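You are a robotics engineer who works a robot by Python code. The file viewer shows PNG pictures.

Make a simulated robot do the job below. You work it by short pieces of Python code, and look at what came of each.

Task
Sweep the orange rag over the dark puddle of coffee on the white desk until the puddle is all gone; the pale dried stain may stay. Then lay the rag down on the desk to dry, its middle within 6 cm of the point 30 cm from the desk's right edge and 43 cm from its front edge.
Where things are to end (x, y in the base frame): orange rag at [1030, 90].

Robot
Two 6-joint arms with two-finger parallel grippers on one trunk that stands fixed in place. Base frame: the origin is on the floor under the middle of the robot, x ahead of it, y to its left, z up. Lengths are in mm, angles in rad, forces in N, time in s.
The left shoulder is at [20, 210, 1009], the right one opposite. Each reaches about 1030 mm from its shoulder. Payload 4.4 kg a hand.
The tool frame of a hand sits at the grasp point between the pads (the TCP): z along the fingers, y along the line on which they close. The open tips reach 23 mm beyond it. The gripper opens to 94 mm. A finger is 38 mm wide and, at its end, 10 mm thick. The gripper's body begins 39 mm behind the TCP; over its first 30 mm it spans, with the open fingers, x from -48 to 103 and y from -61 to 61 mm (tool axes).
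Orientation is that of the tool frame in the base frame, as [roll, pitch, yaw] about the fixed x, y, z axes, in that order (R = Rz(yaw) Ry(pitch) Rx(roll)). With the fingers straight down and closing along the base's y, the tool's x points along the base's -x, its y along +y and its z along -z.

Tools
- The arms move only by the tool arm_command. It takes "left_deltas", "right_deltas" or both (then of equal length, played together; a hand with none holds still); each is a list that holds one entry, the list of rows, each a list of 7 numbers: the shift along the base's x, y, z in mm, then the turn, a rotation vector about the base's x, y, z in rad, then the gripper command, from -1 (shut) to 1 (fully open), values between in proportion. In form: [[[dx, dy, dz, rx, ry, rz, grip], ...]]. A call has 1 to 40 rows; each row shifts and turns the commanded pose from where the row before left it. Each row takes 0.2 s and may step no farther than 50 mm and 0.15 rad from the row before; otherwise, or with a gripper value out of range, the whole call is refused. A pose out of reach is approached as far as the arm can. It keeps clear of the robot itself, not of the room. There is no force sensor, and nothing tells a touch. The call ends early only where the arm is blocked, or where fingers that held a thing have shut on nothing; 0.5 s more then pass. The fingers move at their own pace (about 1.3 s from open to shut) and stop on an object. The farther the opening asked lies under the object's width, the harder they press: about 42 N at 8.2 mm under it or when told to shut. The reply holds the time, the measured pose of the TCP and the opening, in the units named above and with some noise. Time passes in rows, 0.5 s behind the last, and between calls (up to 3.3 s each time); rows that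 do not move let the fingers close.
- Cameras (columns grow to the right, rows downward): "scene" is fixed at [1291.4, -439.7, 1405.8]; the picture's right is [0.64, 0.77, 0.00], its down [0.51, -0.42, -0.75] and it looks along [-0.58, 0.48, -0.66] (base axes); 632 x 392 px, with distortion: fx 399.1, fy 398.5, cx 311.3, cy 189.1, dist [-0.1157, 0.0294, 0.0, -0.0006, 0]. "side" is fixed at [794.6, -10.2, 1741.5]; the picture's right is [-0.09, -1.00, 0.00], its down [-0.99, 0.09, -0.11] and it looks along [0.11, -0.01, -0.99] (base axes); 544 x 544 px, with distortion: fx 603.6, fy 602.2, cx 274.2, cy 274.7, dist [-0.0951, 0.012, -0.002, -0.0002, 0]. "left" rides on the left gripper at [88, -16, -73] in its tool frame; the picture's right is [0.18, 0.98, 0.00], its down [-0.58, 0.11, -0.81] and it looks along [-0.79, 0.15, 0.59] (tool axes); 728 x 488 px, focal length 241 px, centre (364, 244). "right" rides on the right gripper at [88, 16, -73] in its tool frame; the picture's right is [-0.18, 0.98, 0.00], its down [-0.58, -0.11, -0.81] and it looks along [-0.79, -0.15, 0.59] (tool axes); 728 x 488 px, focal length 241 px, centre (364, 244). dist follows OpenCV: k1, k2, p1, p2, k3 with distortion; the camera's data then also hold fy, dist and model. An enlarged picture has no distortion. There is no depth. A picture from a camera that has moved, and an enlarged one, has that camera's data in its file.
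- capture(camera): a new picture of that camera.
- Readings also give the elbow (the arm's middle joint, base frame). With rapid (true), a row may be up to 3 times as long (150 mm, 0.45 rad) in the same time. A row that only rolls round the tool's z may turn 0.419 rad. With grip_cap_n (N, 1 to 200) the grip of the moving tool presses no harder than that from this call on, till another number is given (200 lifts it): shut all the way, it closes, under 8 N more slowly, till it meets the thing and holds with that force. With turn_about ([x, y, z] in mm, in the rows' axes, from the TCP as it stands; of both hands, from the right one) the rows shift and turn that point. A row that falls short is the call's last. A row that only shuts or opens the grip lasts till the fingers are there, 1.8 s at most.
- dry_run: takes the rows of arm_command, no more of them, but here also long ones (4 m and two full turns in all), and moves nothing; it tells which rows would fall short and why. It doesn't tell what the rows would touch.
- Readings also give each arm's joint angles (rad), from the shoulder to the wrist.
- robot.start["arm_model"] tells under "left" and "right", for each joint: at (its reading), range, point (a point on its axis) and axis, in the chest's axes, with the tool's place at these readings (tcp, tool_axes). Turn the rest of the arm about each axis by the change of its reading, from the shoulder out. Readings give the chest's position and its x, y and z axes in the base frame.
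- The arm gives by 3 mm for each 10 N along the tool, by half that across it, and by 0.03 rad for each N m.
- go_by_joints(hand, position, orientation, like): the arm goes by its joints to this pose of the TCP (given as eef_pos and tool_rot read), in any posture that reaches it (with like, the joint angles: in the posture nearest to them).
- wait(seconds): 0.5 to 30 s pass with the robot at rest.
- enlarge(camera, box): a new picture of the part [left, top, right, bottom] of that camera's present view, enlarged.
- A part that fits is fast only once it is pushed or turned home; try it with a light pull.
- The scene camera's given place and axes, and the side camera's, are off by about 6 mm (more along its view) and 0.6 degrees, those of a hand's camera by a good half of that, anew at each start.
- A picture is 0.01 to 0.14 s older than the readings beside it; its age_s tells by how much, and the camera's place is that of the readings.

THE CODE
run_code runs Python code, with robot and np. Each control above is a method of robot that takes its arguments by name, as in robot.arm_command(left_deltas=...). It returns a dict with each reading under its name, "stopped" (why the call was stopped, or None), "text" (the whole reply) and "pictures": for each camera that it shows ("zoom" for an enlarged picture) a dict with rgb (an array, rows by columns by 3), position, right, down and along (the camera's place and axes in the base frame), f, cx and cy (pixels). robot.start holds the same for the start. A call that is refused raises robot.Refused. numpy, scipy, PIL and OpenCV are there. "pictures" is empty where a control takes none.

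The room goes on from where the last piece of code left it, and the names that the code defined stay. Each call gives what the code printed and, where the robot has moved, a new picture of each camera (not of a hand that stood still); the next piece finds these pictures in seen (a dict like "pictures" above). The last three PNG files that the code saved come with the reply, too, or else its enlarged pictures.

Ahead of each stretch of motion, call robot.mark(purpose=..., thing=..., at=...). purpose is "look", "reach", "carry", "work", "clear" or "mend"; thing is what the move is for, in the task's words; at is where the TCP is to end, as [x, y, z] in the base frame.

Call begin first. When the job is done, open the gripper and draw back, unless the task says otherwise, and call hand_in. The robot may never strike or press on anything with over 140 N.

Request:
begin()

```text
The code runs in /workdir/runs/start0.
clock: 0.0
left_eef_pos: [597.0, 231.4, 1028.5]
left_tool_rot: [3.14, -0.001, 3.141]
left_gripper_width: 94.1
left_joint angles: [-0.19, 0.489, 0.0, 1.834, -0.433, 0.934, 0.469]
left_elbow: [270.5, 299.9, 1395.0]
right_eef_pos: [580.5, -217.1, 1036.6]
right_tool_rot: [3.141, 0.0, -3.141]
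right_gripper_width: 94.1
right_joint angles: [-0.227, 0.463, 0.0, 1.874, -0.429, 0.934, 0.506]
right_elbow: [263.3, -294.3, 1405.0]
chest position: [-0.4, 0.3, 1008.8]
chest axes: [[1.0, 0.0, 0.0], [0.0, 1.0, 0.0], [0.0, 0.0, 1.0]]
at 0 s; pictures: scene, right, left, side
```

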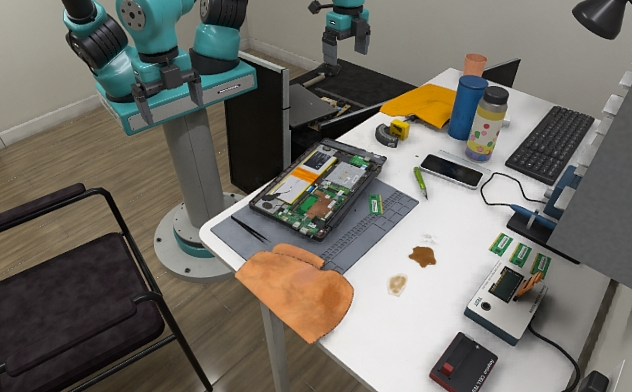

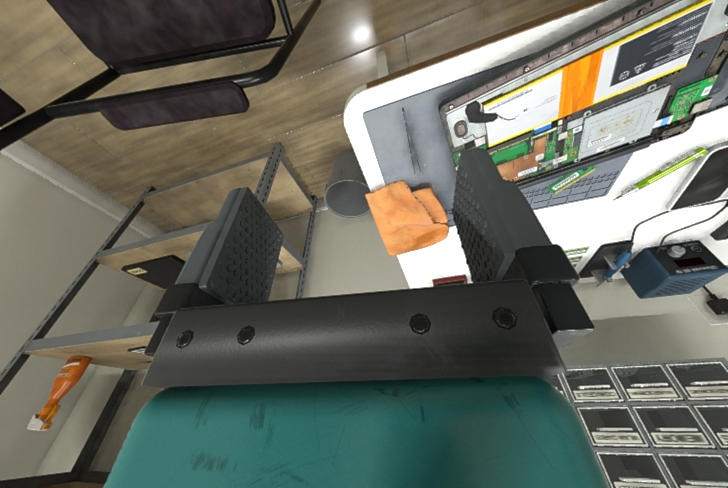

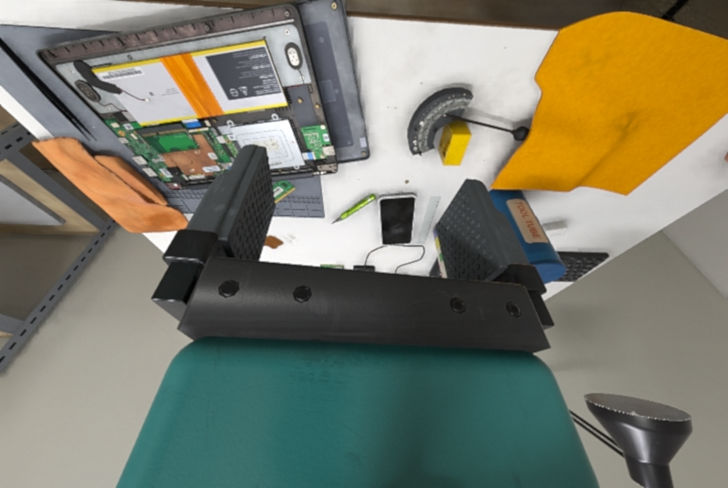

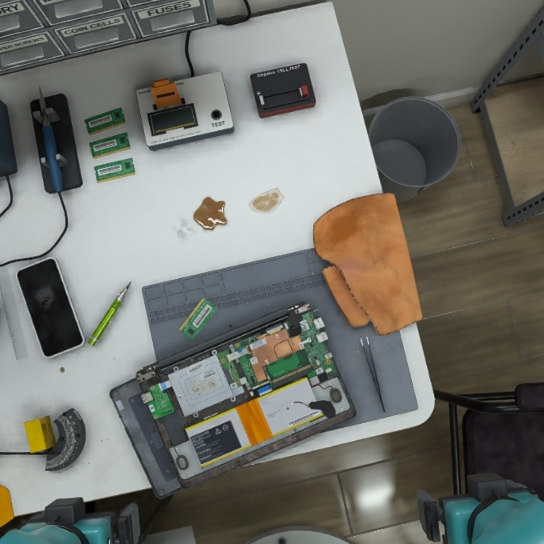

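```python
print(robot.start.keys())
for k,v in robot.start['pictures'].items():
    print(k,{a:b for a,b in v.items() if a!='rgb'})
print(robot.start['arm_model'])
a=robot.enlarge(camera='side',box=[290,170,450,350])
b=robot.enlarge(camera='scene',box=[215,225,375,355])
c=robot.enlarge(camera='side',box=[150,130,330,310])
```

```text
dict_keys(['stopped', 'text', 'clock', 'left_eef_pos', 'left_tool_rot', 'left_gripper_width', 'left_joint angles', 'left_elbow', 'right_eef_pos', 'right_tool_rot', 'right_gripper_width', 'right_joint angles', 'right_elbow', 'chest position', 'chest axes', 'pictures', 'arm_model'])
scene {'position': array([1291.4, -439.7, 1405.8]), 'right': array([0.637 , 0.7709, 0.    ]), 'down': array([ 0.5105, -0.4219, -0.7492]), 'along': array([-0.5776,  0.4773, -0.6623]), 'f': 399.1, 'cx': 311.3, 'cy': 189.1, 'fy': 398.5, 'dist': array([-0.1157,  0.0294,  0.    , -0.0006,  0.    ]), 'model': 'radial', 'age_s': 0.031}
right {'position': array([ 493.4, -200.9, 1111.1]), 'right': array([ 1.849e-01,  9.828e-01, -8.000e-04]), 'down': array([ 0.5816, -0.1087,  0.8062]), 'along': array([ 0.7922, -0.1495, -0.5916]), 'f': 241.2, 'cx': 364.0, 'cy': 244.0, 'age_s': 0.043}
left {'position': array([ 509. ,  215.6, 1100.7]), 'right': array([-0.1835,  0.983 ,  0.0011]), 'down': array([0.5789, 0.1071, 0.8082]), 'along': array([ 0.7944,  0.1489, -0.5889]), 'f': 241.2, 'cx': 364.0, 'cy': 244.0, 'age_s': 0.028}
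side {'position': array([ 794.6,  -10.2, 1741.5]), 'right': array([-0.094 , -0.9956,  0.    ]), 'down': array([-0.9891,  0.0933, -0.1141]), 'along': array([ 0.1136, -0.0107, -0.9935]), 'f': 603.6, 'cx': 274.2, 'cy': 274.7, 'fy': 602.2, 'dist': array([-0.0951,  0.012 , -0.002 , -0.0002,  0.    ]), 'model': 'radial', 'age_s': 0.03}
{'left': {'at': [-0.19024, 0.48939, 0.0, 1.83364, -0.43197, 0.9341, 0.46984], 'range': [[-2.25147, 2.25147], [-1.46608, 2.05949], [0.0, 0.0], [0.03491, 2.56563], [-2.86234, 2.86234], [-2.00713, 2.00713], [-3.00197, 3.00197]], 'point': [[20.0, 148.4, -167.7], [20.0, 209.6, 0.0], [84.8, 240.4, 120.6], [271.4, 299.0, 386.2], [383.9, 261.2, 345.7], [596.5, 232.5, 195.9], [596.5, 232.5, 125.9]], 'axis': [[0.0, 0.3429, 0.9394], [0.1891, 0.9224, -0.3367], [0.0, 0.0, 0.0], [0.1891, 0.9224, -0.3367], [-0.717, 0.364, 0.5945], [0.4527, 0.8917, 0.0], [-0.0001, 0.0, 1.0]], 'slides': [False, False, False, False, False, False, False], 'tcp': [596.5, 232.5, 18.9], 'tool_axes': [[-1.0, 0.0, -0.0001], [0.0, 1.0, 0.0], [0.0001, 0.0, -1.0]]}, 'right': {'at': [-0.22637, 0.46181, 0.0, 1.87396, -0.42865, 0.93358, 0.5058], 'range': [[-2.25147, 2.25147], [-1.46608, 2.05949], [0.0, 0.0], [0.03491, 2.56563], [-2.86234, 2.86234], [-2.00713, 2.00713], [-3.00197, 3.00197]], 'point': [[20.0, -148.4, -167.7], [20.0, -209.6, 0.0], [80.9, -239.5, 122.8], [258.8, -295.3, 394.9], [369.8, -253.3, 354.4], [581.1, -216.9, 204.5], [581.1, -216.9, 134.5]], 'axis': [[0.0, 0.3429, -0.9394], [-0.2244, 0.9154, 0.3342], [0.0, 0.0, 0.0], [-0.2244, 0.9154, 0.3342], [0.7031, 0.3895, -0.595], [-0.4846, 0.8748, 0.0001], [0.0, 0.0, -1.0]], 'slides': [False, False, False, False, False, False, False], 'tcp': [581.1, -216.9, 27.5], 'tool_axes': [[-1.0, 0.0, 0.0], [0.0, 1.0, 0.0], [0.0, 0.0, -1.0]]}}
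at 0 s; pictures: 002_zoom.png, 003_zoom.png, 004_zoom.png
```

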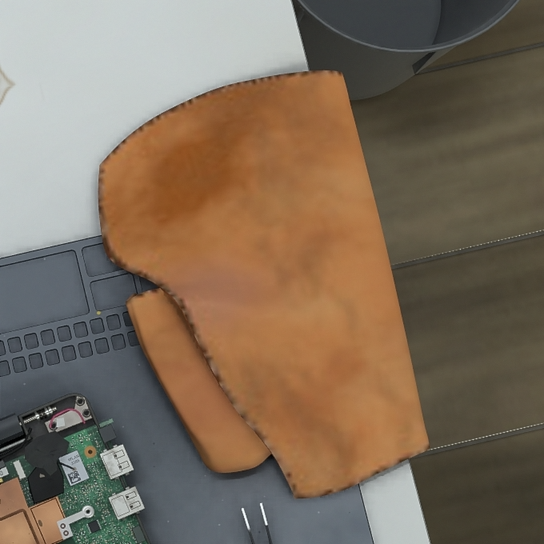

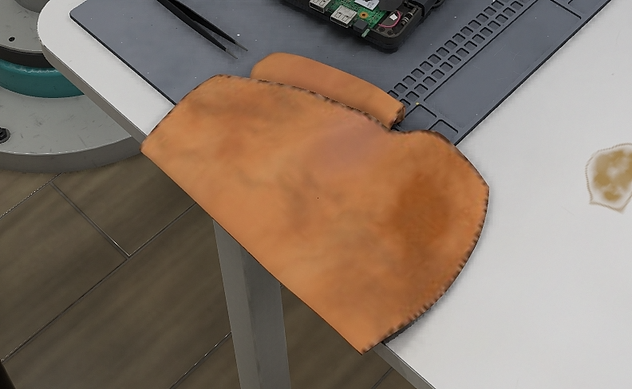

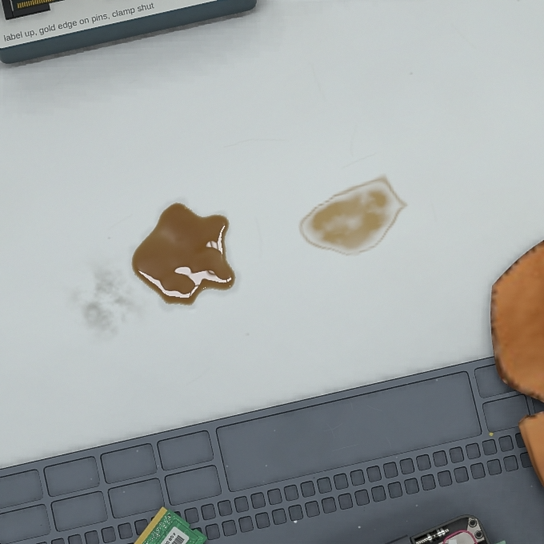

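```python
import cv2
from PIL import Image
P=robot.start['pictures']
def ray(c,u,v):
    fx=c['f'];fy=c.get('fy',fx)
    if c.get('dist') is not None and np.any(c['dist']):
        K=np.array([[fx,0,c['cx']],[0,fy,c['cy']],[0,0,1.]])
        x,y=cv2.undistortPointsIter(np.array([[[u,v]]],float),K,np.array(c['dist'],float),None,None,(3,100,1e-9))[0,0]
    else: x=(u-c['cx'])/fx;y=(v-c['cy'])/fy
    d=np.array(c['along'])+x*np.array(c['right'])+y*np.array(c['down'])
    return np.array(c['position'],float),d/np.linalg.norm(d)
def onz(c,u,v,z):
    o,d=ray(c,u,v);return o+d*(z-o[2])/d[2]
def tri(*obs):
    A=np.zeros((3,3));b=np.zeros(3);rs=[]
    for c,u,v in obs:
        o,d=ray(c,u,v);M=np.eye(3)-np.outer(d,d);A+=M;b+=M@o;rs.append((o,M))
    p=np.linalg.solve(A,b)
    return p.round(1),[round(np.linalg.norm(M@(p-o)),1) for o,M in rs]
def proj(c,p):
    q=np.array(p,float)-c['position'];z=q@c['along'];x=q@c['right']/z;y=q@c['down']/z
    if c.get('dist') is not None:
        k1,k2,p1,p2,k3=c['dist'];r=x*x+y*y;s=1+k1*r+k2*r*r+k3*r**3
        x,y=x*s+2*p1*x*y+p2*(r+2*x*x),y*s+p1*(r+2*y*y)+2*p2*x*y
    return np.array([c['cx']+c['f']*x,c['cy']+c.get('fy',c['f'])*y])
A=a['pictures']['zoom'];B=b['pictures']['zoom'];C=c['pictures']['zoom']
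for z in (A,B,C): print({k:v for k,v in z.items() if k!='rgb'},z['rgb'].shape)
print('tweezer tips',tri((A,243,509),(B,236,58)),tri((A,262,503),(B,247,50)))
print('yellow crumb',tri((A,98,313),(B,417,104)))
print('rag far fold corner',tri((A,343,73),(B,362,352)))
print('rag near fold corner',tri((A,428,447),(B,142,149)))
print('rag near top corner',tri((A,297,497),(B,219,76)))
print('rag far top corner',tri((A,101,166),(B,489,187)))
print('rag lower corner',tri((A,129,299),(B,403,104)))
print('puddle',tri((P['side'],210,214),(P['scene'],423,256)))
print('stain',tri((P['side'],266,201),(P['scene'],397,285)))
d=robot.enlarge(camera='scene',box=[360,215,480,310])
e=robot.enlarge(camera='right',box=[335,150,485,280])
f=robot.enlarge(camera='left',box=[20,120,200,250])
```

```text
{'position': array([ 794.6,  -10.2, 1741.5]), 'right': array([-0.094 , -0.9956,  0.    ]), 'down': array([-0.9891,  0.0933, -0.1141]), 'along': array([ 0.1136, -0.0107, -0.9935]), 'f': 1801.1, 'cx': -16.8, 'cy': 316.0, 'age_s': 0.03} (544, 544, 3)
{'position': array([1291.4, -439.7, 1405.8]), 'right': array([0.637 , 0.7709, 0.    ]), 'down': array([ 0.5105, -0.4219, -0.7492]), 'along': array([-0.5776,  0.4773, -0.6623]), 'f': 1154.2, 'cx': 364.5, 'cy': -104.2, 'age_s': 0.031} (389, 632, 3)
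{'position': array([ 794.6,  -10.2, 1741.5]), 'right': array([-0.094 , -0.9956,  0.    ]), 'down': array([-0.9891,  0.0933, -0.1141]), 'along': array([ 0.1136, -0.0107, -0.9935]), 'f': 1806.2, 'cx': 375.3, 'cy': 437.3, 'age_s': 0.03} (544, 544, 3)
tweezer tips (array([ 789.7, -152.6,  739.6]), [np.float64(1.7), np.float64(1.7)]) (array([ 796.6, -154.9,  757.4]), [np.float64(9.0), np.float64(9.0)])
yellow crumb (array([908.1, -80.9, 742.6]), [np.float64(5.4), np.float64(5.4)])
rag far fold corner (array([1029.5, -231.8,  749. ]), [np.float64(5.1), np.float64(5.1)])
rag near fold corner (array([ 816.1, -254.5,  743.5]), [np.float64(5.4), np.float64(5.4)])
rag near top corner (array([ 796.5, -178.1,  745.2]), [np.float64(6.7), np.float64(6.7)])
rag far top corner (array([991.5, -90.7, 743. ]), [np.float64(6.0), np.float64(6.0)])
rag lower corner (array([912. , -97.7, 759.9]), [np.float64(5.0), np.float64(5.0)])
puddle (array([1026.6,   81.1,  741. ]), [np.float64(5.6), np.float64(5.6)])
stain (array([1039.8,  -15.7,  739.1]), [np.float64(4.9), np.float64(4.9)])
at 0 s; pictures: 005_zoom.png, 006_zoom.png, 007_zoom.png
```

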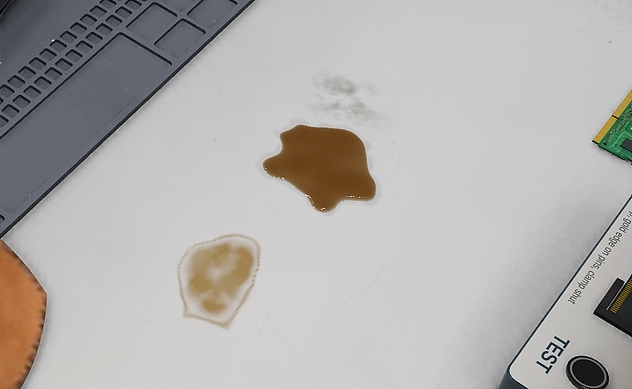

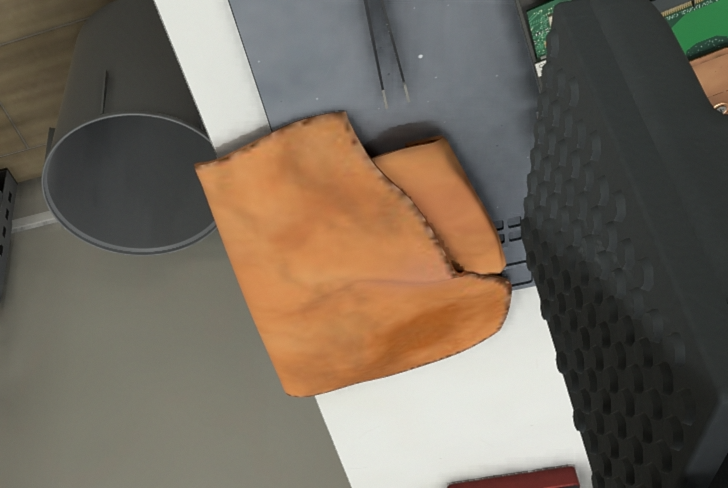

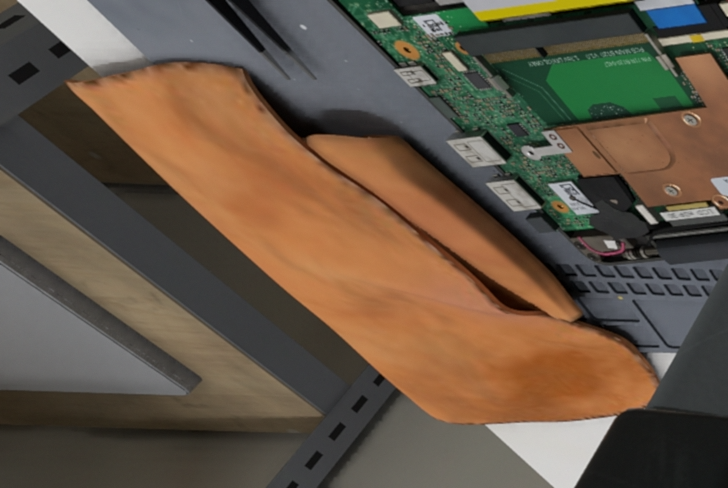

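```python
g=robot.enlarge(camera='scene',box=[228,232,308,292])
h=robot.enlarge(camera='scene',box=[285,245,365,305])
i=robot.enlarge(camera='scene',box=[285,292,365,352])
```

```text
at 0 s; pictures: 008_zoom.png, 009_zoom.png, 010_zoom.png
```

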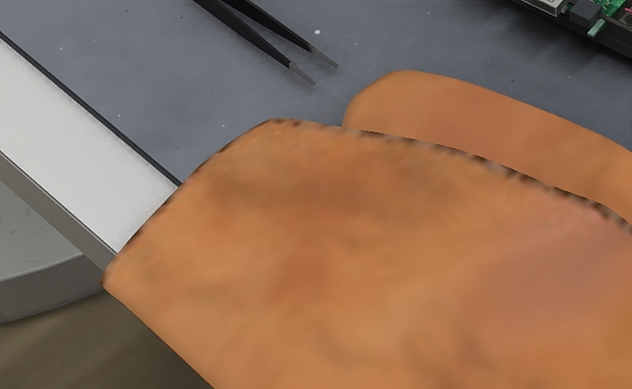

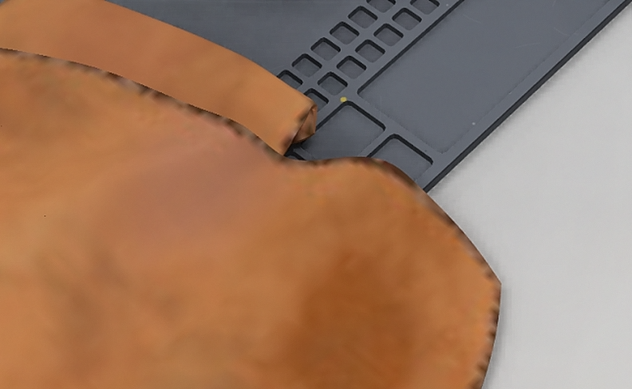

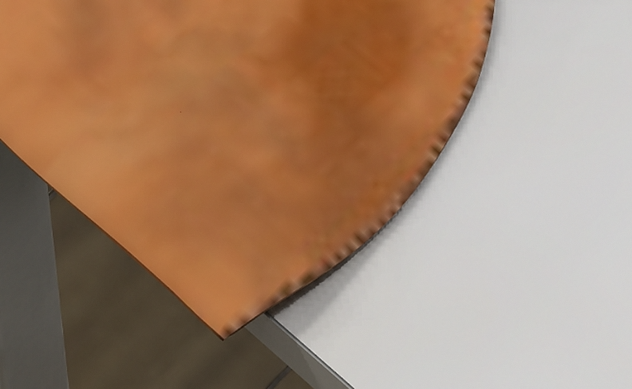

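```python
j=robot.enlarge(camera='side',box=[305,245,395,340])
k=robot.enlarge(camera='right',box=[385,170,455,235])
l=robot.enlarge(camera='left',box=[80,140,190,220])
```

```text
at 0 s; pictures: 011_zoom.png, 012_zoom.png, 013_zoom.png
```

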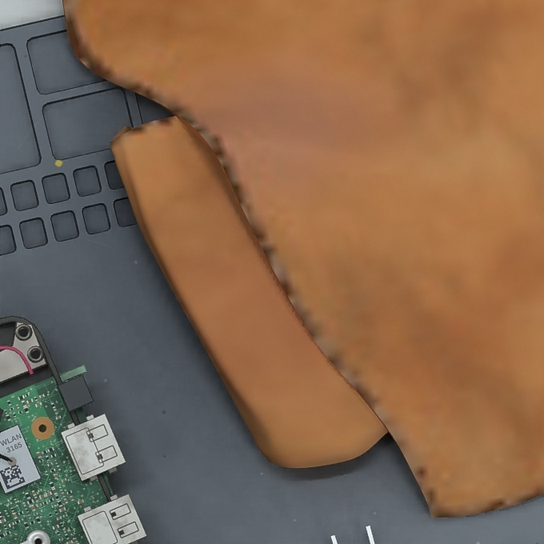

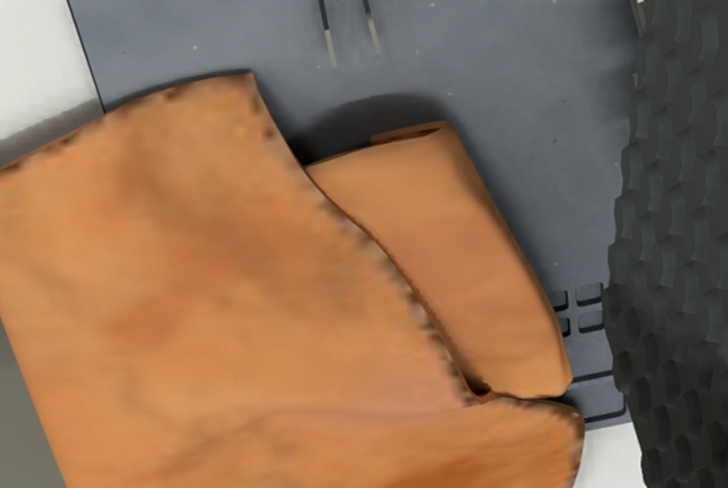

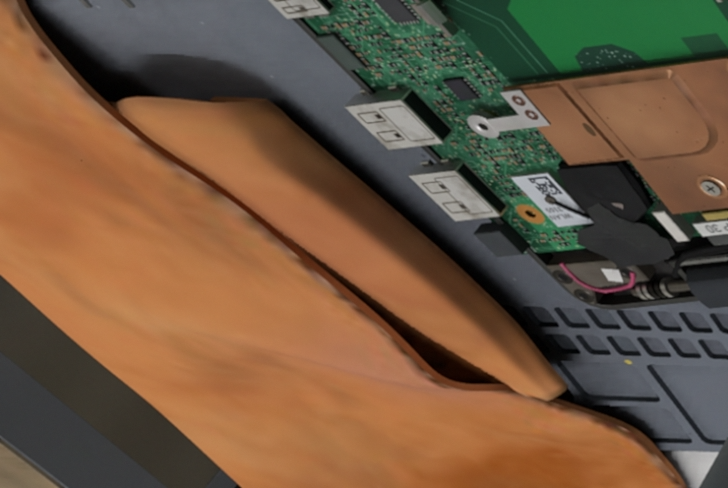

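```python
def projN(c,Pts):
    q=Pts-np.array(c['position']);z=q@c['along'];x=q@c['right']/z;y=q@c['down']/z
    if c.get('dist') is not None:
        k1,k2,p1,p2,k3=c['dist'];r=x*x+y*y;s=1+k1*r+k2*r*r+k3*r**3
        x,y=x*s+2*p1*x*y+p2*(r+2*x*x),y*s+p1*(r+2*y*y)+2*p2*x*y
    return c['cx']+c['f']*x,c['cy']+c.get('fy',c['f'])*y
def ortho(c,z=740,x0=640,x1=1240,y0=-300,y1=400,s=1.5,grid=True):
    xs=x1-np.arange(int((x1-x0)*s))/s;ys=y1-np.arange(int((y1-y0)*s))/s
    X,Y=np.meshgrid(xs,ys,indexing='ij')
    u,v=projN(c,np.stack([X,Y,np.full_like(X,z)],-1))
    im=cv2.remap(np.ascontiguousarray(c['rgb']),u.astype('f4'),v.astype('f4'),cv2.INTER_CUBIC)
    if grid:
        ov=im.copy()
        for x in range(int(np.ceil(x0/50))*50,x1,50):
            r=int((x1-x)*s);cv2.line(ov,(0,r),(im.shape[1],r),(255,0,0),1);cv2.putText(im,str(x),(2,r-2),0,.4,(255,0,0),1);cv2.putText(ov,str(x),(2,r-2),0,.4,(255,0,0),1)
        for y in range(int(np.ceil(y0/50))*50,y1,50):
            q=int((y1-y)*s);cv2.line(ov,(q,0),(q,im.shape[0]),(255,0,0),1);cv2.putText(im,str(y),(q+2,12),0,.4,(255,0,0),1);cv2.putText(ov,str(y),(q+2,12),0,.4,(255,0,0),1)
        im=cv2.addWeighted(im,.7,ov,.3,0)
    return im
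S0=robot.enlarge(camera='side',box=[50,60,450,460])['pictures']['zoom']
Image.fromarray(ortho(S0)).save('o1.png')
Image.fromarray(ortho(P['scene'])).save('o2.png')
help(robot.dry_run)
```

```text
Help on function call in module __main__:

call(**given)
at 0 s; pictures: o1.png, o2.png
```

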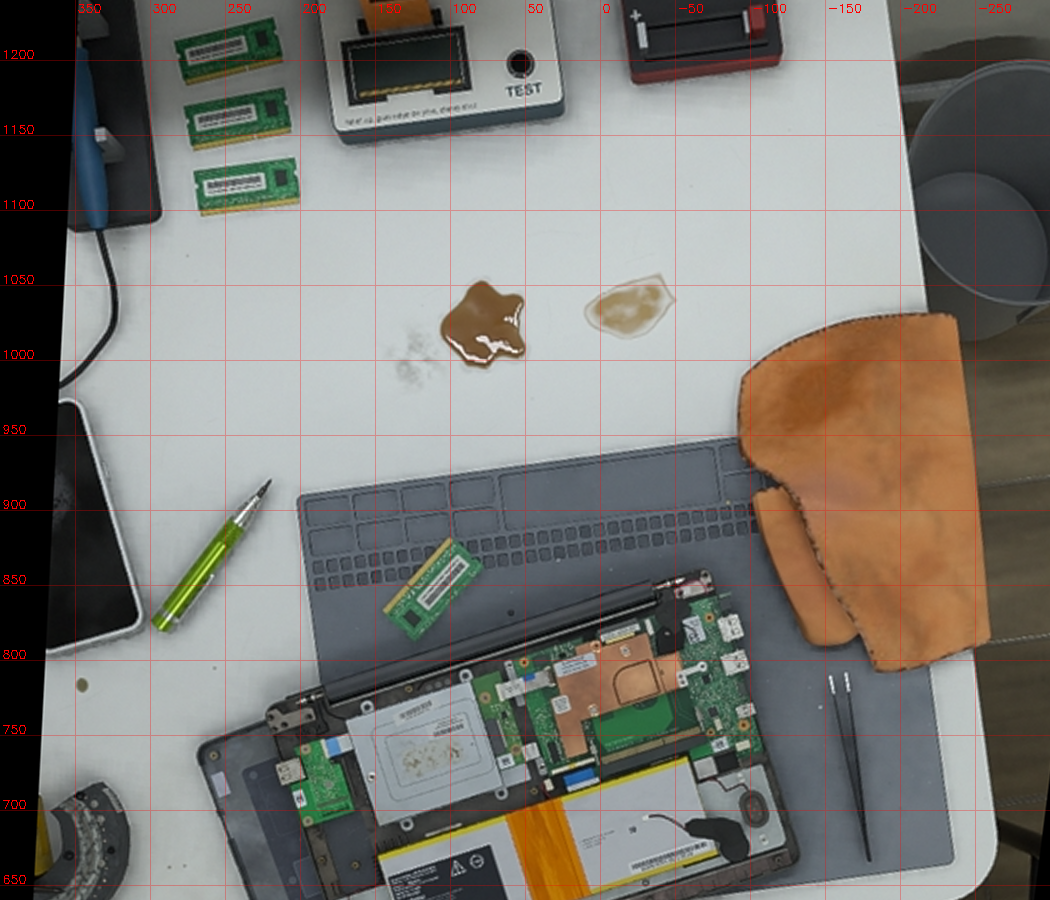

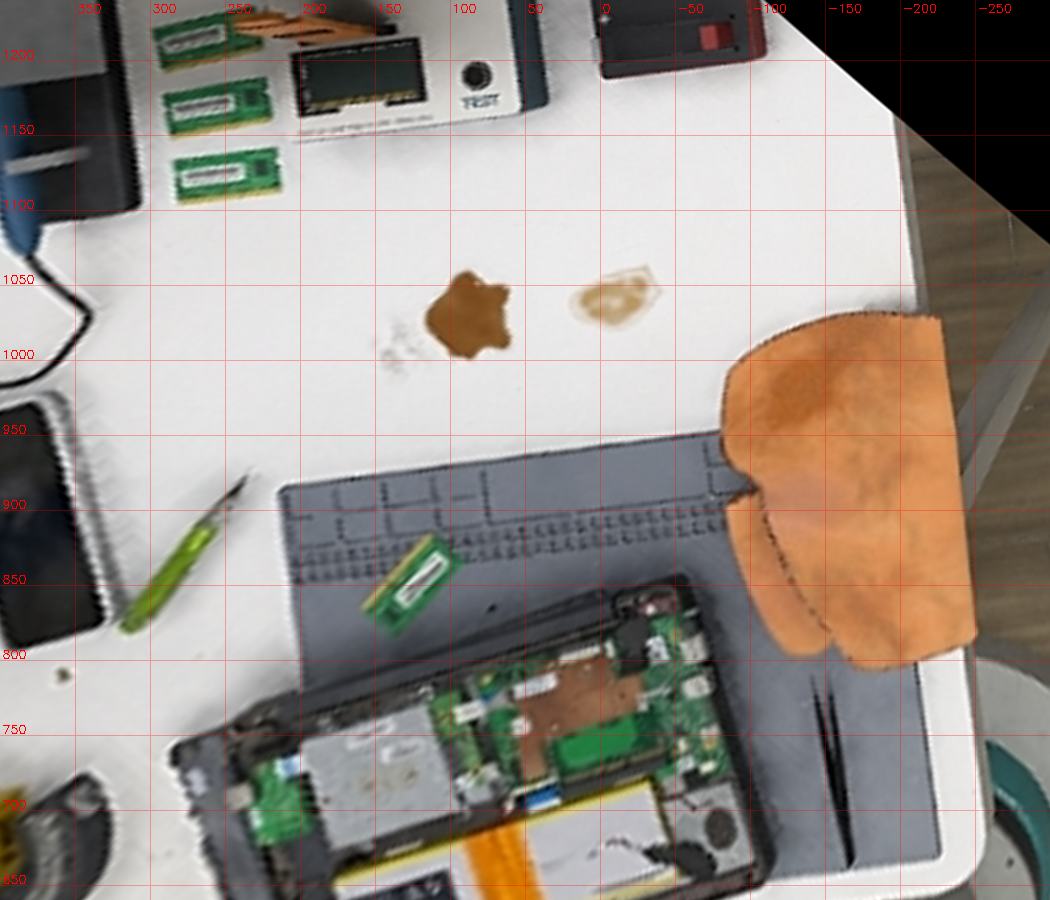

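```python
def zoom_at(cam,p,half,cur=None):
    c=(cur or P)[cam];u,v=proj(c,p);H,W=c['rgb'].shape[:2]
    hw=half*W/H
    l_=int(np.clip(u-hw,0,W-2*hw));t_=int(np.clip(v-half,0,H-2*half))
    return robot.enlarge(camera=cam,box=[l_,t_,int(l_+2*hw),int(t_+2*half)])['pictures']['zoom']
feats={'crumb':[908,-80,743],'tw':[790,-155,743],'matFL':[912,205,743],'matNR':[667,-232,743],'ram':[850,115,745],'drop':[788,350,740],'pud':[1015,85,740],'ram2':[1120,240,742]}
Z={}
rows=[]
for n,p in feats.items():
    r=[]
    for cam in ['side','scene','left','right']:
        z=zoom_at(cam,p,42);Z[n,cam]=z
        im=ortho(z,p[2],p[0]-30,p[0]+30,p[1]-30,p[1]+30,4,False)
        cv2.putText(im,n+' '+cam,(2,12),0,.4,(255,0,0),1);r.append(im)
    rows.append(np.hstack(r))
Image.fromarray(np.vstack(rows[:4])).save('f1.png');Image.fromarray(np.vstack(rows[4:])).save('f2.png')
```

```text
at 0 s; pictures: f1.png, f2.png
```

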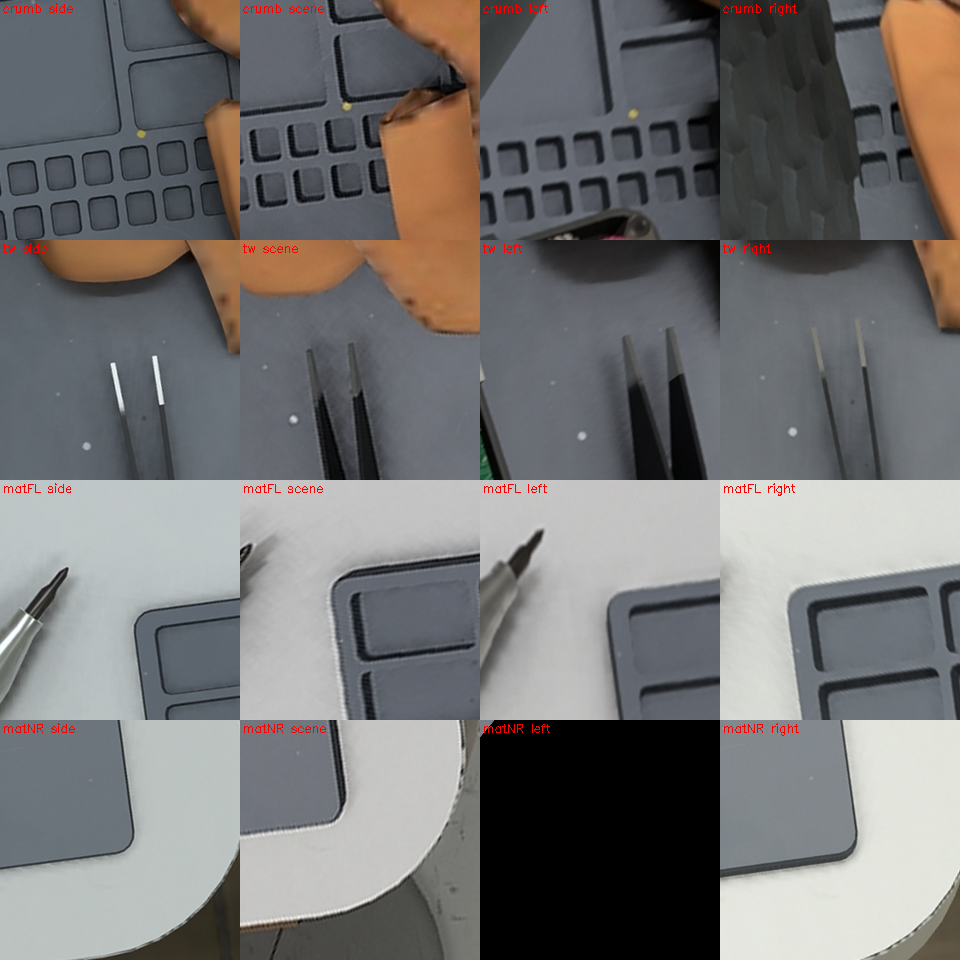

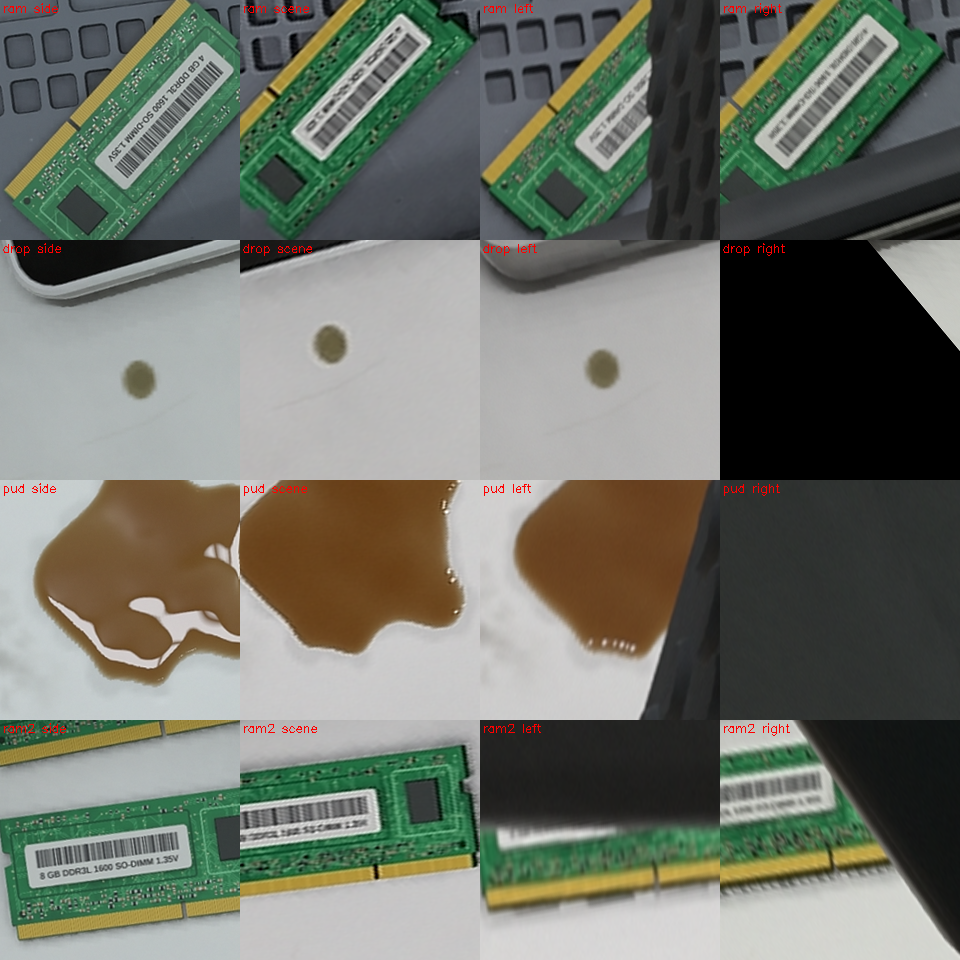

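```python
from scipy.optimize import least_squares
from scipy.spatial.transform import Rotation as Rot
cams=['side','scene','left','right']
# pixel in mosaic, (name, dz over desk)
obs={('crumb',4.5):[(141,133.5),(346.5,106),(633,114),None],
('tw',4.5):[(86.5,446),(293.5,419.5),(582,436),(792.5,432)],
('tw',4.0):[(57,394),(265,367),(554,383),(761,378)],
('matFL',4):[(157,627),(351,594),(628,607),(807,602)],
('matNR',4):[(91,780),(303,748),None,(812,776)],
('ram',6):[(80,126),(279,94),(557,112),(742,110)],
('drop',0):[(139,379.5),(330,344),(602.5,369),None],
('ram2',2):[(184,903),(376,865),(656,868),(830,851)]}
O=[]
for i,((n,dz),L) in enumerate(obs.items()):
    p=feats[n]
    for ci,q in enumerate(L):
        if q is None: continue
        w=np.array([p[0]+30-(q[1]%240)/4,p[1]+30-(q[0]%240)/4,p[2]])
        o=np.array(Z[n,cams[ci]]['position']);dd=w-o
        O.append((i,ci,o,dd/np.linalg.norm(dd)))
keys=list(obs)
def res(x):
    cp=x[:24].reshape(4,6);zd=x[24];pts=x[25:].reshape(-1,3);r=[]
    for i,ci,o,dd in O:
        d2=Rot.from_rotvec(cp[ci,3:]).apply(dd);q=pts[i]-o-cp[ci,:3]
        r+=list((q-d2*(q@d2))/0.6)
    for ci in range(4):
        s=1 if ci<2 else .55
        r+=list(cp[ci,:3]/(4.5*s))+list(cp[ci,3:]/(0.007*s))
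    for i,(n,dz) in enumerate(keys): r.append((pts[i,2]-zd-dz)/1.0)
    return np.array(r)
x0=np.r_[np.zeros(24),740,np.array([feats[n] for n,_ in keys],float).ravel()]
sol=least_squares(res,x0);cov=np.linalg.inv(sol.jac.T@sol.jac)
np.set_printoptions(suppress=True,precision=3,linewidth=150)
print(sol.cost,sol.x[:24].reshape(4,6),sol.x[24],np.sqrt(cov[24,24]));print(sol.x[25:].reshape(-1,3))
CP=dict(zip(cams,sol.x[:24].reshape(4,6)))
def fix(c,cam):
    c=dict(c);R=Rot.from_rotvec(CP[cam][3:]);c['position']=np.array(c['position'])+CP[cam][:3]
    for k_ in('right','down','along'): c[k_]=R.apply(np.array(c[k_]))
    return c
zz=lambda r,cam:fix(r['pictures']['zoom'],cam)
A_,B_,E_,F_=zz(a,'side'),zz(b,'scene'),zz(e,'right'),zz(f,'left')
print('far right corner',tri((A_,343,73),(B_,362,352),(E_,287,394),(F_,440,420)))
print('near right corner',tri((A_,428,447),(B_,142,149),(E_,195,166),(F_,68,82)))
print('near top corner',tri((A_,297,497),(B_,219,76),(E_,345,112),(F_,243,69)))
print('far left corner',tri((A_,101,166),(B_,489,187)))
print('flap far corner',tri((A_,129,299),(B_,403,104),(E_,505,268),(F_,583,317)))
print('flap near corner',tri((A_,215,470),(B_,275,54),(E_,441,139),(F_,400,138)))
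```

```text
9.401811443141822 [[-0.912  0.276  7.364  0.     0.002  0.002]
 [-4.426  0.273  0.491 -0.004  0.01   0.007]
 [-1.231 -0.762  1.544 -0.003  0.001  0.001]
 [ 2.846  0.596 -3.921 -0.002  0.001 -0.004]] 746.9864240188866 2.8213454857876297
[[ 901.252  -84.447  751.306]
 [ 765.397 -146.142  751.318]
 [ 778.375 -138.852  751.271]
 [ 901.344  196.68   750.818]
 [ 679.337 -224.877  750.692]
 [ 844.63   125.846  752.631]
 [ 779.104  345.649  747.35 ]
 [1100.23   224.672  749.504]]
far right corner (array([1024.2, -233.5,  756.8]), [np.float64(1.4), np.float64(1.3), np.float64(1.7), np.float64(3.7)])
near right corner (array([ 810.5, -258.4,  752. ]), [np.float64(0.4), np.float64(1.2), np.float64(1.6), np.float64(0.5)])
near top corner (array([ 790. , -181.7,  752.5]), [np.float64(1.5), np.float64(1.7), np.float64(0.3), np.float64(0.4)])
far left corner (array([984.3, -93.8, 750.5]), [np.float64(0.5), np.float64(0.5)])
flap far corner (array([905.3, -99.8, 765.3]), [np.float64(1.1), np.float64(1.5), np.float64(0.9), np.float64(2.2)])
flap near corner (array([ 808.3, -137.3,  759. ]), [np.float64(1.6), np.float64(4.0), np.float64(1.4), np.float64(4.8)])
at 0 s; pictures: none, as the robot has not moved
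```

```python
from scipy import ndimage as ni
import matplotlib; matplotlib.use('Agg')
import matplotlib.pyplot as plt
box=(770,1050,-280,-70)
ims=[ortho(c_,757,*box,2,True) for c_ in (A_,B_,E_,F_)]
Image.fromarray(np.vstack([np.hstack(ims[:2]),np.hstack(ims[2:])])).save('r1.png')
zs=np.arange(744,785,1.)
def feat(im):
    im=im.astype('f4')+1
    m=((im[...,0]>1.25*im[...,1])&(im[...,0]>1.6*im[...,2])&(im[...,0]>60)).astype('f4')
    m=ni.binary_erosion(m,iterations=2).astype('f4')
    L=np.log(im[...,2])+np.log(im[...,1])
    g=lambda s:ni.gaussian_filter(L*m,s)/(ni.gaussian_filter(m,s)+1e-6)
    return (g(1.5)-g(6))*m,m
sc=[]
for z in zs:
    F=[feat(ortho(c_,z,*box,1,False)) for c_ in (A_,B_,E_,F_)]
    s=0
    for i_ in range(4):
        for j_ in range(i_):
            G=lambda q:ni.gaussian_filter(q,9)
            s=s+G(F[i_][0]*F[j_][0])/np.sqrt(G(F[i_][0]**2)*G(F[j_][0]**2)+1e-10)
    sc.append(s/6)
sc=np.array(sc);Hh=zs[sc.argmax(0)];Q=sc.max(0)
fig,ax=plt.subplots(1,2,figsize=(13,8))
ex=[box[3],box[2],box[0],box[1]]
plt.colorbar(ax[0].imshow(np.where(Q>.4,Hh,np.nan),extent=ex,cmap='turbo'));plt.colorbar(ax[1].imshow(Q,extent=ex));plt.savefig('r2.png')
```

```text
Traceback (most recent call last):
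  File "code8", line 2, in <module>
    import matplotlib; matplotlib.use('Agg')
    ^^^^^^^^^^^^^^^^^
ModuleNotFoundError: No module named 'matplotlib'
at 0 s; pictures: none, as the robot has not moved
```

```python
box=(770,1050,-280,-70)
ims=[ortho(c_,757,*box,2,True) for c_ in (A_,B_,E_,F_)]
Image.fromarray(np.vstack([np.hstack(ims[:2]),np.hstack(ims[2:])])).save('r1.png')
zs=np.arange(744,785,1.)
def feat(im):
    im=im.astype('f4')+1
    m=((im[...,0]>1.25*im[...,1])&(im[...,0]>1.6*im[...,2])&(im[...,0]>60)).astype('f4')
    m=ni.binary_erosion(m,iterations=2).astype('f4')
    L=np.log(im[...,2])+np.log(im[...,1])
    g=lambda s:ni.gaussian_filter(L*m,s)/(ni.gaussian_filter(m,s)+1e-6)
    return (g(1.5)-g(6))*m,m
sc=[]
for z in zs:
    F=[feat(ortho(c_,z,*box,1,False)) for c_ in (A_,B_,E_,F_)]
    s=0
    for i_ in range(4):
        for j_ in range(i_):
            G=lambda q:ni.gaussian_filter(q,9)
            s=s+G(F[i_][0]*F[j_][0])/np.sqrt(G(F[i_][0]**2)*G(F[j_][0]**2)+1e-10)
    sc.append(s/6)
sc=np.array(sc);Hh=zs[sc.argmax(0)];Q=sc.max(0)
print('    ',' '.join('%4d'%(box[3]-j_) for j_ in range(20,200,10)))
for i_ in range(20,270,10):
    print('%4d'%(box[1]-i_),' '.join('%4d'%(Hh[i_,j_]-747) if Q[i_,j_]>.4 else '   .' for j_ in range(20,200,10)))
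m=feat(ortho(A_,757,*box,1,False))[1];cm=ni.center_of_mass(m);print('centre',box[1]-cm[0],box[3]-cm[1],m.sum())
```

```text
-90 -100 -110 -120 -130 -140 -150 -160 -170 -180 -190 -200 -210 -220 -230 -240 -250 -260
1030    .    .    .    4    4    5    5    .    .    .    .   11   12   12   12   12   12    .
1020    .    4    4    4    4    5    5    7    8    8   11   12   12   12   12   12   12    .
1010    4    4    4    4    4    5    6    7    9   10   12   12   13   13   13   12   12    .
1000    4    4    4    4    5    5    6    7   10   12   13   14   15   14   14   13    .    .
 990    5    4    4    5    5    5    6    8   11   13   14   15   15   15   14    .    .    .
 980    5    5    5    5    5    6    6    9   12   13   14   15   15   15   14   12   12    .
 970    6    6    6    6    6    7    8   10   11   13   14   14   14   14   14   12   12   11
 960    6    6    6    6    7    7    8    9   11   12   13   13   13   13   13   12   11   11
 950    7    8    8    7    7    8    8    9   10   10   10   11   11   12   12   11   11   11
 940    8    9    9   10    9    9    9    9   10   10    9   10   11   12   12   11   11    .
 930    9    9   10   12    .   11   11   10   10    9    9   10   11   12   13   13    .    .
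 920    9    .    .    .    .    .    .    .   11   10   12   15   14   14   14   13    .    .
 910    .    .    .    .    .   24   24    .    .    .   16   17   18   17   15   14    .    .
 900    .    .    .    .   24   24   24   24   25    .   19   19   19   19   18    .    .    8
 890    .    .    .   24   24   24   24   24   24   24   22   20   19   19   18   17   11   10
 880    .    .    .   24   23   23   23   22   23   23   23   20   19   19   18   16   13   10
 870    .    .    .   23   22   22   22   22   21   18   17   18   19   18   18   16   14   11
 860    .    .    .   22   22   22   21   21   20   17   17   17   18   18   18   16   14   12
 850    .    .    .   22   21   21   21   20   20   18   17   17   18   18   16   14   13   13
 840    .    .    .   18   20   20   20   20   19   19   17   17   17   16   15   14   13   12
 830    .    .   18   17   18   20   19   19   19   19   17   16   15   14   14   13   12   11
 820    .    .    .    .   17   19   19   19   19   18   16   15   14   14   12   11    9    9
 810    .    .    .    .    .    .   19   18   18   17   15   14   14   12   10    9    9    9
 800    .    .    .    .    .    .    .   18    .   14   14   13   12   10    9    9    8    9
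 790    .    .    .    .    .    .    .    .    .    .    9    9    9    9    9    9    8    8
centre 911.4386319285152 -178.60258824334966 29209.0
at 0 s; pictures: r1.png
```

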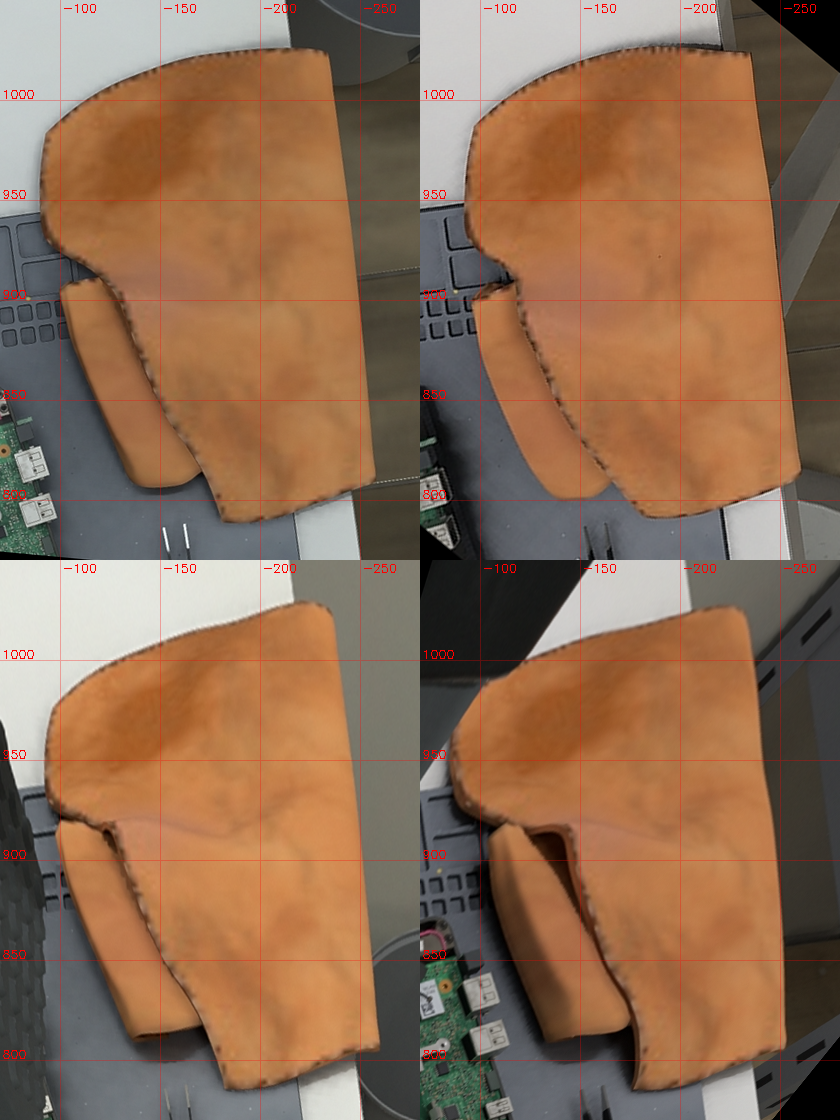

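```python
AM=robot.start['arm_model'];CH=np.array([0,0,1009.])
def fk(h,q):
    m=AM[h];R=np.eye(3);t=np.zeros(3);pts=[]
    for i in range(7):
        p=np.array(m['point'][i]);pts.append(R@p+t+CH)
        Ri=Rot.from_rotvec(np.array(m['axis'][i])*(q[i]-m['at'][i])).as_matrix()
        t=t+R@(p-Ri@p);R=R@Ri
    return R@np.array(m['tcp'])+t+CH,R@np.array(m['tool_axes']).T,np.array(pts)
def ik(h,p,R,q0):
    idx=[0,1,3,4,5,6];rg=np.array(AM[h]['range'])[idx]
    def f_(x):
        q=np.zeros(7);q[idx]=x;P_,R_,_=fk(h,q);return np.r_[P_-p,300*Rot.from_matrix(R_@R.T).as_rotvec()]
    s=least_squares(f_,np.clip(np.array(q0)[idx],rg[:,0]+1e-4,rg[:,1]-1e-4),bounds=(rg[:,0],rg[:,1]));q=np.zeros(7);q[idx]=s.x
    return q,np.linalg.norm(s.fun)
def ori(head,pitch):
    h,p=np.radians([head,pitch]);z=np.array([np.cos(h)*np.cos(p),np.sin(h)*np.cos(p),-np.sin(p)]);x=np.array([np.cos(h)*np.sin(p),np.sin(h)*np.sin(p),np.cos(p)])
    return np.stack([x,np.cross(z,x),z],1)
for p,hd,pt in [([865,-178,773],-15,55),([865,-178,773],-20,55),([865,-178,773],-15,50),([865,-178,773],-10,50),([865,-178,773],-20,45),([930,-100,775],-15,42),([950,-50,770],-12,42),([965,20,770],-10,42),([970,90,770],-6,42),([970,120,770],-5,42),([985,90,768],-6,35)]:
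    q,er=ik('left',np.array(p),ori(hd,pt),[-.3,1.3,0,.5,-.4,.6,-2.7]);print(p,hd,pt,q,round(er,1),fk('left',q)[2][3].round())
# finger outline in the tool frame
cl=P['left'];R0=Rot.from_euler('xyz',robot.start['left_tool_rot']).as_matrix();t0=np.array(robot.start['left_eef_pos'])
for (u,v),yy in [((266,149),-47),((272,200),-47),((260,258),-47),((466,181),47),((437,226),47),((445,277),47),((482,230),47),((502,272),47)]:
    o,d_=ray(cl,u,v);o=R0.T@(o-t0);d_=R0.T@d_;print((u,v),(o+d_*(yy-o[1])/d_[1]).round(1))
m1=robot.enlarge(camera='scene',box=[100,20,240,135]);m2=robot.enlarge(camera='scene',box=[295,0,395,80]);m3=robot.enlarge(camera='left',box=[410,165,570,300])
```

```text
[865, -178, 773] -15 55 [-0.448  1.55   0.     0.755 -0.862  0.506 -2.361] 0.0 [ 442.    8. 1049.]
[865, -178, 773] -20 55 [-0.444  1.545  0.     0.747 -0.762  0.48  -2.528] 0.0 [ 443.   10. 1051.]
[865, -178, 773] -15 50 [-0.418  1.503  0.     0.92  -1.249  0.377 -1.991] 0.0 [ 449.   27. 1066.]
[865, -178, 773] -10 50 [-0.426  1.515  0.     0.903 -1.285  0.436 -1.886] 0.0 [ 447.   22. 1062.]
[865, -178, 773] -20 45 [-0.36   1.471  0.     1.022 -1.729  0.254 -1.621] 0.0 [ 459.   56. 1071.]
[930, -100, 775] -15 42 [-0.285  1.541  0.     0.793 -1.431  0.254 -1.943] 0.0 [ 470.   76. 1029.]
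[950, -50, 770] -12 42 [-0.24   1.557  0.     0.722 -1.298  0.268 -2.081] 0.0 [ 475.   93. 1015.]
[965, 20, 770] -10 42 [-0.164  1.519  0.     0.747 -1.288  0.238 -2.122] 0.0 [ 483.  132. 1020.]
[970, 90, 770] -6 42 [-0.077  1.46   0.     0.832 -1.505  0.215 -1.917] 0.0 [ 488.  180. 1032.]
[970, 120, 770] -5 42 [-0.038  1.434  0.     0.866 -1.584  0.198 -1.851] 0.0 [ 488.  201. 1037.]
[985, 90, 768] -6 35 [-0.02   1.511  0.     0.743 -2.067  0.152 -1.404] 0.0 [ 489.  196. 1000.]
(266, 149) [ 19.7 -47.   24.3]
(272, 200) [ -8.4 -47.   21.2]
(260, 258) [-17.4 -47.   -9.3]
(466, 181) [21.8 47.  21.5]
(437, 226) [-11.7  47.   20.8]
(445, 277) [-15.2  47.  -11.4]
(482, 230) [20.5 47.  -8.1]
(502, 272) [ 22.4  47.  -29.2]
at 0 s; pictures: 047_zoom.png, 048_zoom.png, 049_zoom.png
```

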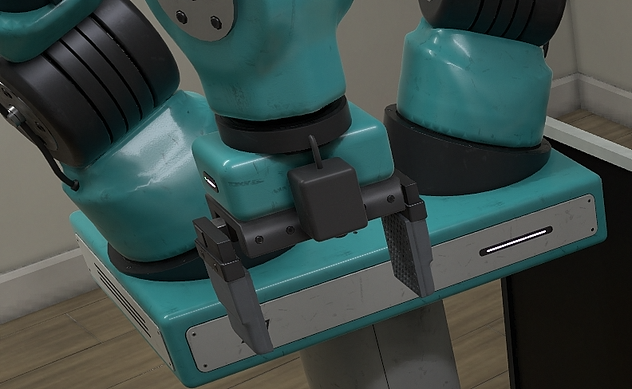

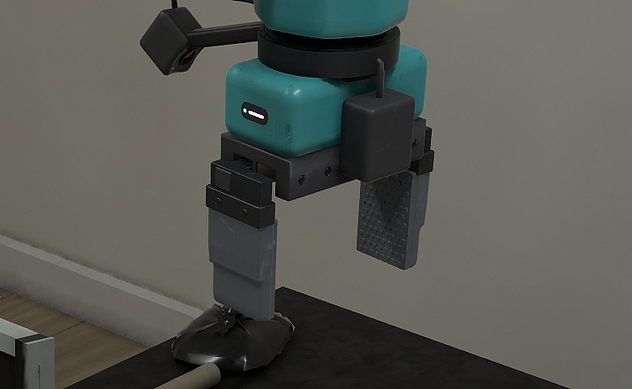

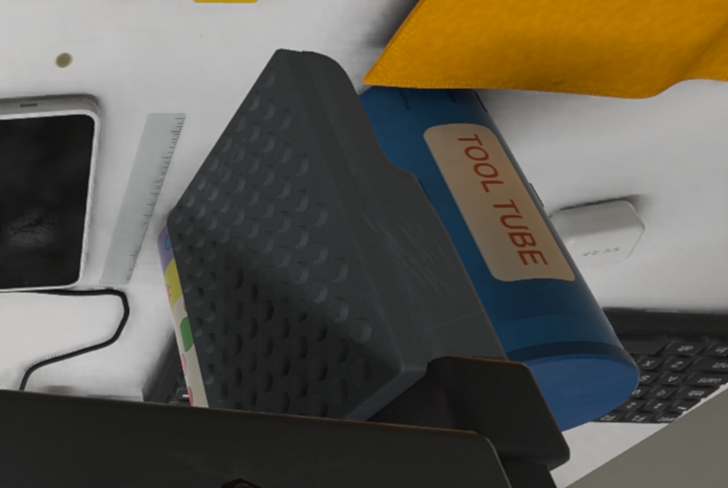

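```python
cur={'p':np.array([596.8,232.0,1028.2]),'R':np.diag([-1.,1,-1]),'g':1.0}
G=lambda w:float(np.clip(w/94*2-1,-1,1))
def mkrows(poses):
    p,R=cur['p'],cur['R'];rows=[]
    for p2,R2,g2 in poses:
        rows.append([*map(float,np.array(p2)-p),*map(float,Rot.from_matrix(R2@R.T).as_rotvec()),float(g2)]);p,R=np.array(p2,float),R2
    return rows
def show(r):
    Rm=Rot.from_euler('xyz',r['left_tool_rot']).as_matrix()
    print('t',r['clock'],'stopped',r['stopped'],'pos',r['left_eef_pos'],'cmd',cur['p'].round(1),'rot err',Rot.from_matrix(Rm@cur['R'].T).as_rotvec(),'w',r['left_gripper_width'],'q',r['left_joint angles'])
def go(poses,**kw):
    r=robot.arm_command(left_deltas=[mkrows(poses)],**kw)
    cur.update(p=np.array(poses[-1][0],float),R=poses[-1][1],g=poses[-1][2]);show(r)
    if r['stopped']: print(r['text'])
    return r
def dry(poses):
    rows=np.array(mkrows(poses));print(len(rows),'max step',np.linalg.norm(rows[:,:3],axis=1).max(),np.linalg.norm(rows[:,3:6],axis=1).max())
    print(robot.dry_run(left_deltas=[rows.tolist()])['text'])
def ease(n,k=2):
    w=np.minimum(1,np.minimum(np.arange(1,n+1),np.arange(n,0,-1))/(k+1));return np.cumsum(w)/w.sum()
pre=np.array([862,-178,826.]);ctrl=np.array([810,-90,930.])
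app=[];q=AM['left']['at']
for s in ease(26):
    p=(1-s)**2*cur['p']+2*s*(1-s)*ctrl+s*s*pre
    hd=np.radians(-15*s)
    R=Rot.from_rotvec(-np.radians(35)*s*np.array([-np.sin(hd),np.cos(hd),0])).as_matrix()@Rot.from_euler('z',-195*s,degrees=True).as_matrix()@cur['R']
    app.append((p,R,1 if s<.5 else G(66)));q,er=ik('left',p,R,q);print(p.round(),q,round(er,1))
print(np.abs(R-ori(-15,55)).max())
dry(app+[([866,-179,800],ori(-15,55),G(66)),([868,-180,778],ori(-15,55),G(66)),([900,-160,790],ori(-14,48),-1),([930,-120,790],ori(-13,43),-1),([955,-60,775],ori(-12,42),-1),([968,20,775],ori(-10,42),-1),([978,120,775],ori(-6,42),-1)])
```

```text
[ 603.  223. 1025.] [-0.202  0.505  0.     1.823 -0.436  0.926  0.438] 0.0
[ 614.  206. 1020.] [-0.223  0.536  0.     1.802 -0.446  0.908  0.372] 0.0
[ 631.  180. 1012.] [-0.251  0.582  0.     1.77  -0.461  0.882  0.271] 0.0
[ 648.  155. 1004.] [-0.277  0.628  0.     1.734 -0.477  0.859  0.167] 0.0
[663. 131. 995.] [-0.3    0.674  0.     1.696 -0.493  0.837  0.061] 0.0
[679. 108. 987.] [-0.322  0.719  0.     1.657 -0.511  0.818 -0.047] 0.0
[693.  86. 979.] [-0.341  0.764  0.     1.616 -0.528  0.799 -0.157] 0.0
[707.  64. 970.] [-0.358  0.808  0.     1.573 -0.546  0.783 -0.27 ] 0.0
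[721.  43. 962.] [-0.374  0.852  0.     1.529 -0.564  0.767 -0.384] 0.0
[734.  23. 954.] [-0.388  0.895  0.     1.485 -0.581  0.752 -0.501] 0.0
[746.   4. 945.] [-0.4    0.937  0.     1.439 -0.599  0.738 -0.619] 0.0
[758. -14. 937.] [-0.412  0.979  0.     1.393 -0.616  0.725 -0.738] 0.0
[770. -32. 929.] [-0.422  1.021  0.     1.347 -0.633  0.712 -0.86 ] 0.0
[780. -48. 920.] [-0.431  1.061  0.     1.3   -0.65   0.699 -0.982] 0.0
[791. -64. 912.] [-0.439  1.101  0.     1.253 -0.667  0.687 -1.106] 0.0
[800. -79. 903.] [-0.446  1.141  0.     1.206 -0.683  0.674 -1.231] 0.0
[809. -93. 895.] [-0.452  1.179  0.     1.159 -0.699  0.662 -1.357] 0.0
[ 818. -107.  886.] [-0.457  1.217  0.     1.112 -0.715  0.649 -1.484] 0.0
[ 826. -119.  878.] [-0.462  1.255  0.     1.066 -0.731  0.635 -1.612] 0.0
[ 833. -131.  869.] [-0.465  1.292  0.     1.021 -0.746  0.621 -1.74 ] 0.0
[ 840. -142.  861.] [-0.468  1.327  0.     0.977 -0.762  0.606 -1.868] 0.0
[ 846. -152.  852.] [-0.47   1.362  0.     0.935 -0.778  0.591 -1.997] 0.0
[ 852. -162.  843.] [-0.472  1.396  0.     0.894 -0.796  0.574 -2.124] 0.0
[ 857. -170.  835.] [-0.472  1.429  0.     0.856 -0.814  0.555 -2.25 ] 0.0
[ 861. -176.  829.] [-0.472  1.449  0.     0.833 -0.828  0.542 -2.333] 0.0
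[ 862. -178.  826.] [-0.472  1.46   0.     0.822 -0.835  0.535 -2.374] 0.0
2.220446049250313e-16
33 max step 100.4987562112089 0.1440639235914884
every row is in reach
at 0 s; pictures: scene, side
```

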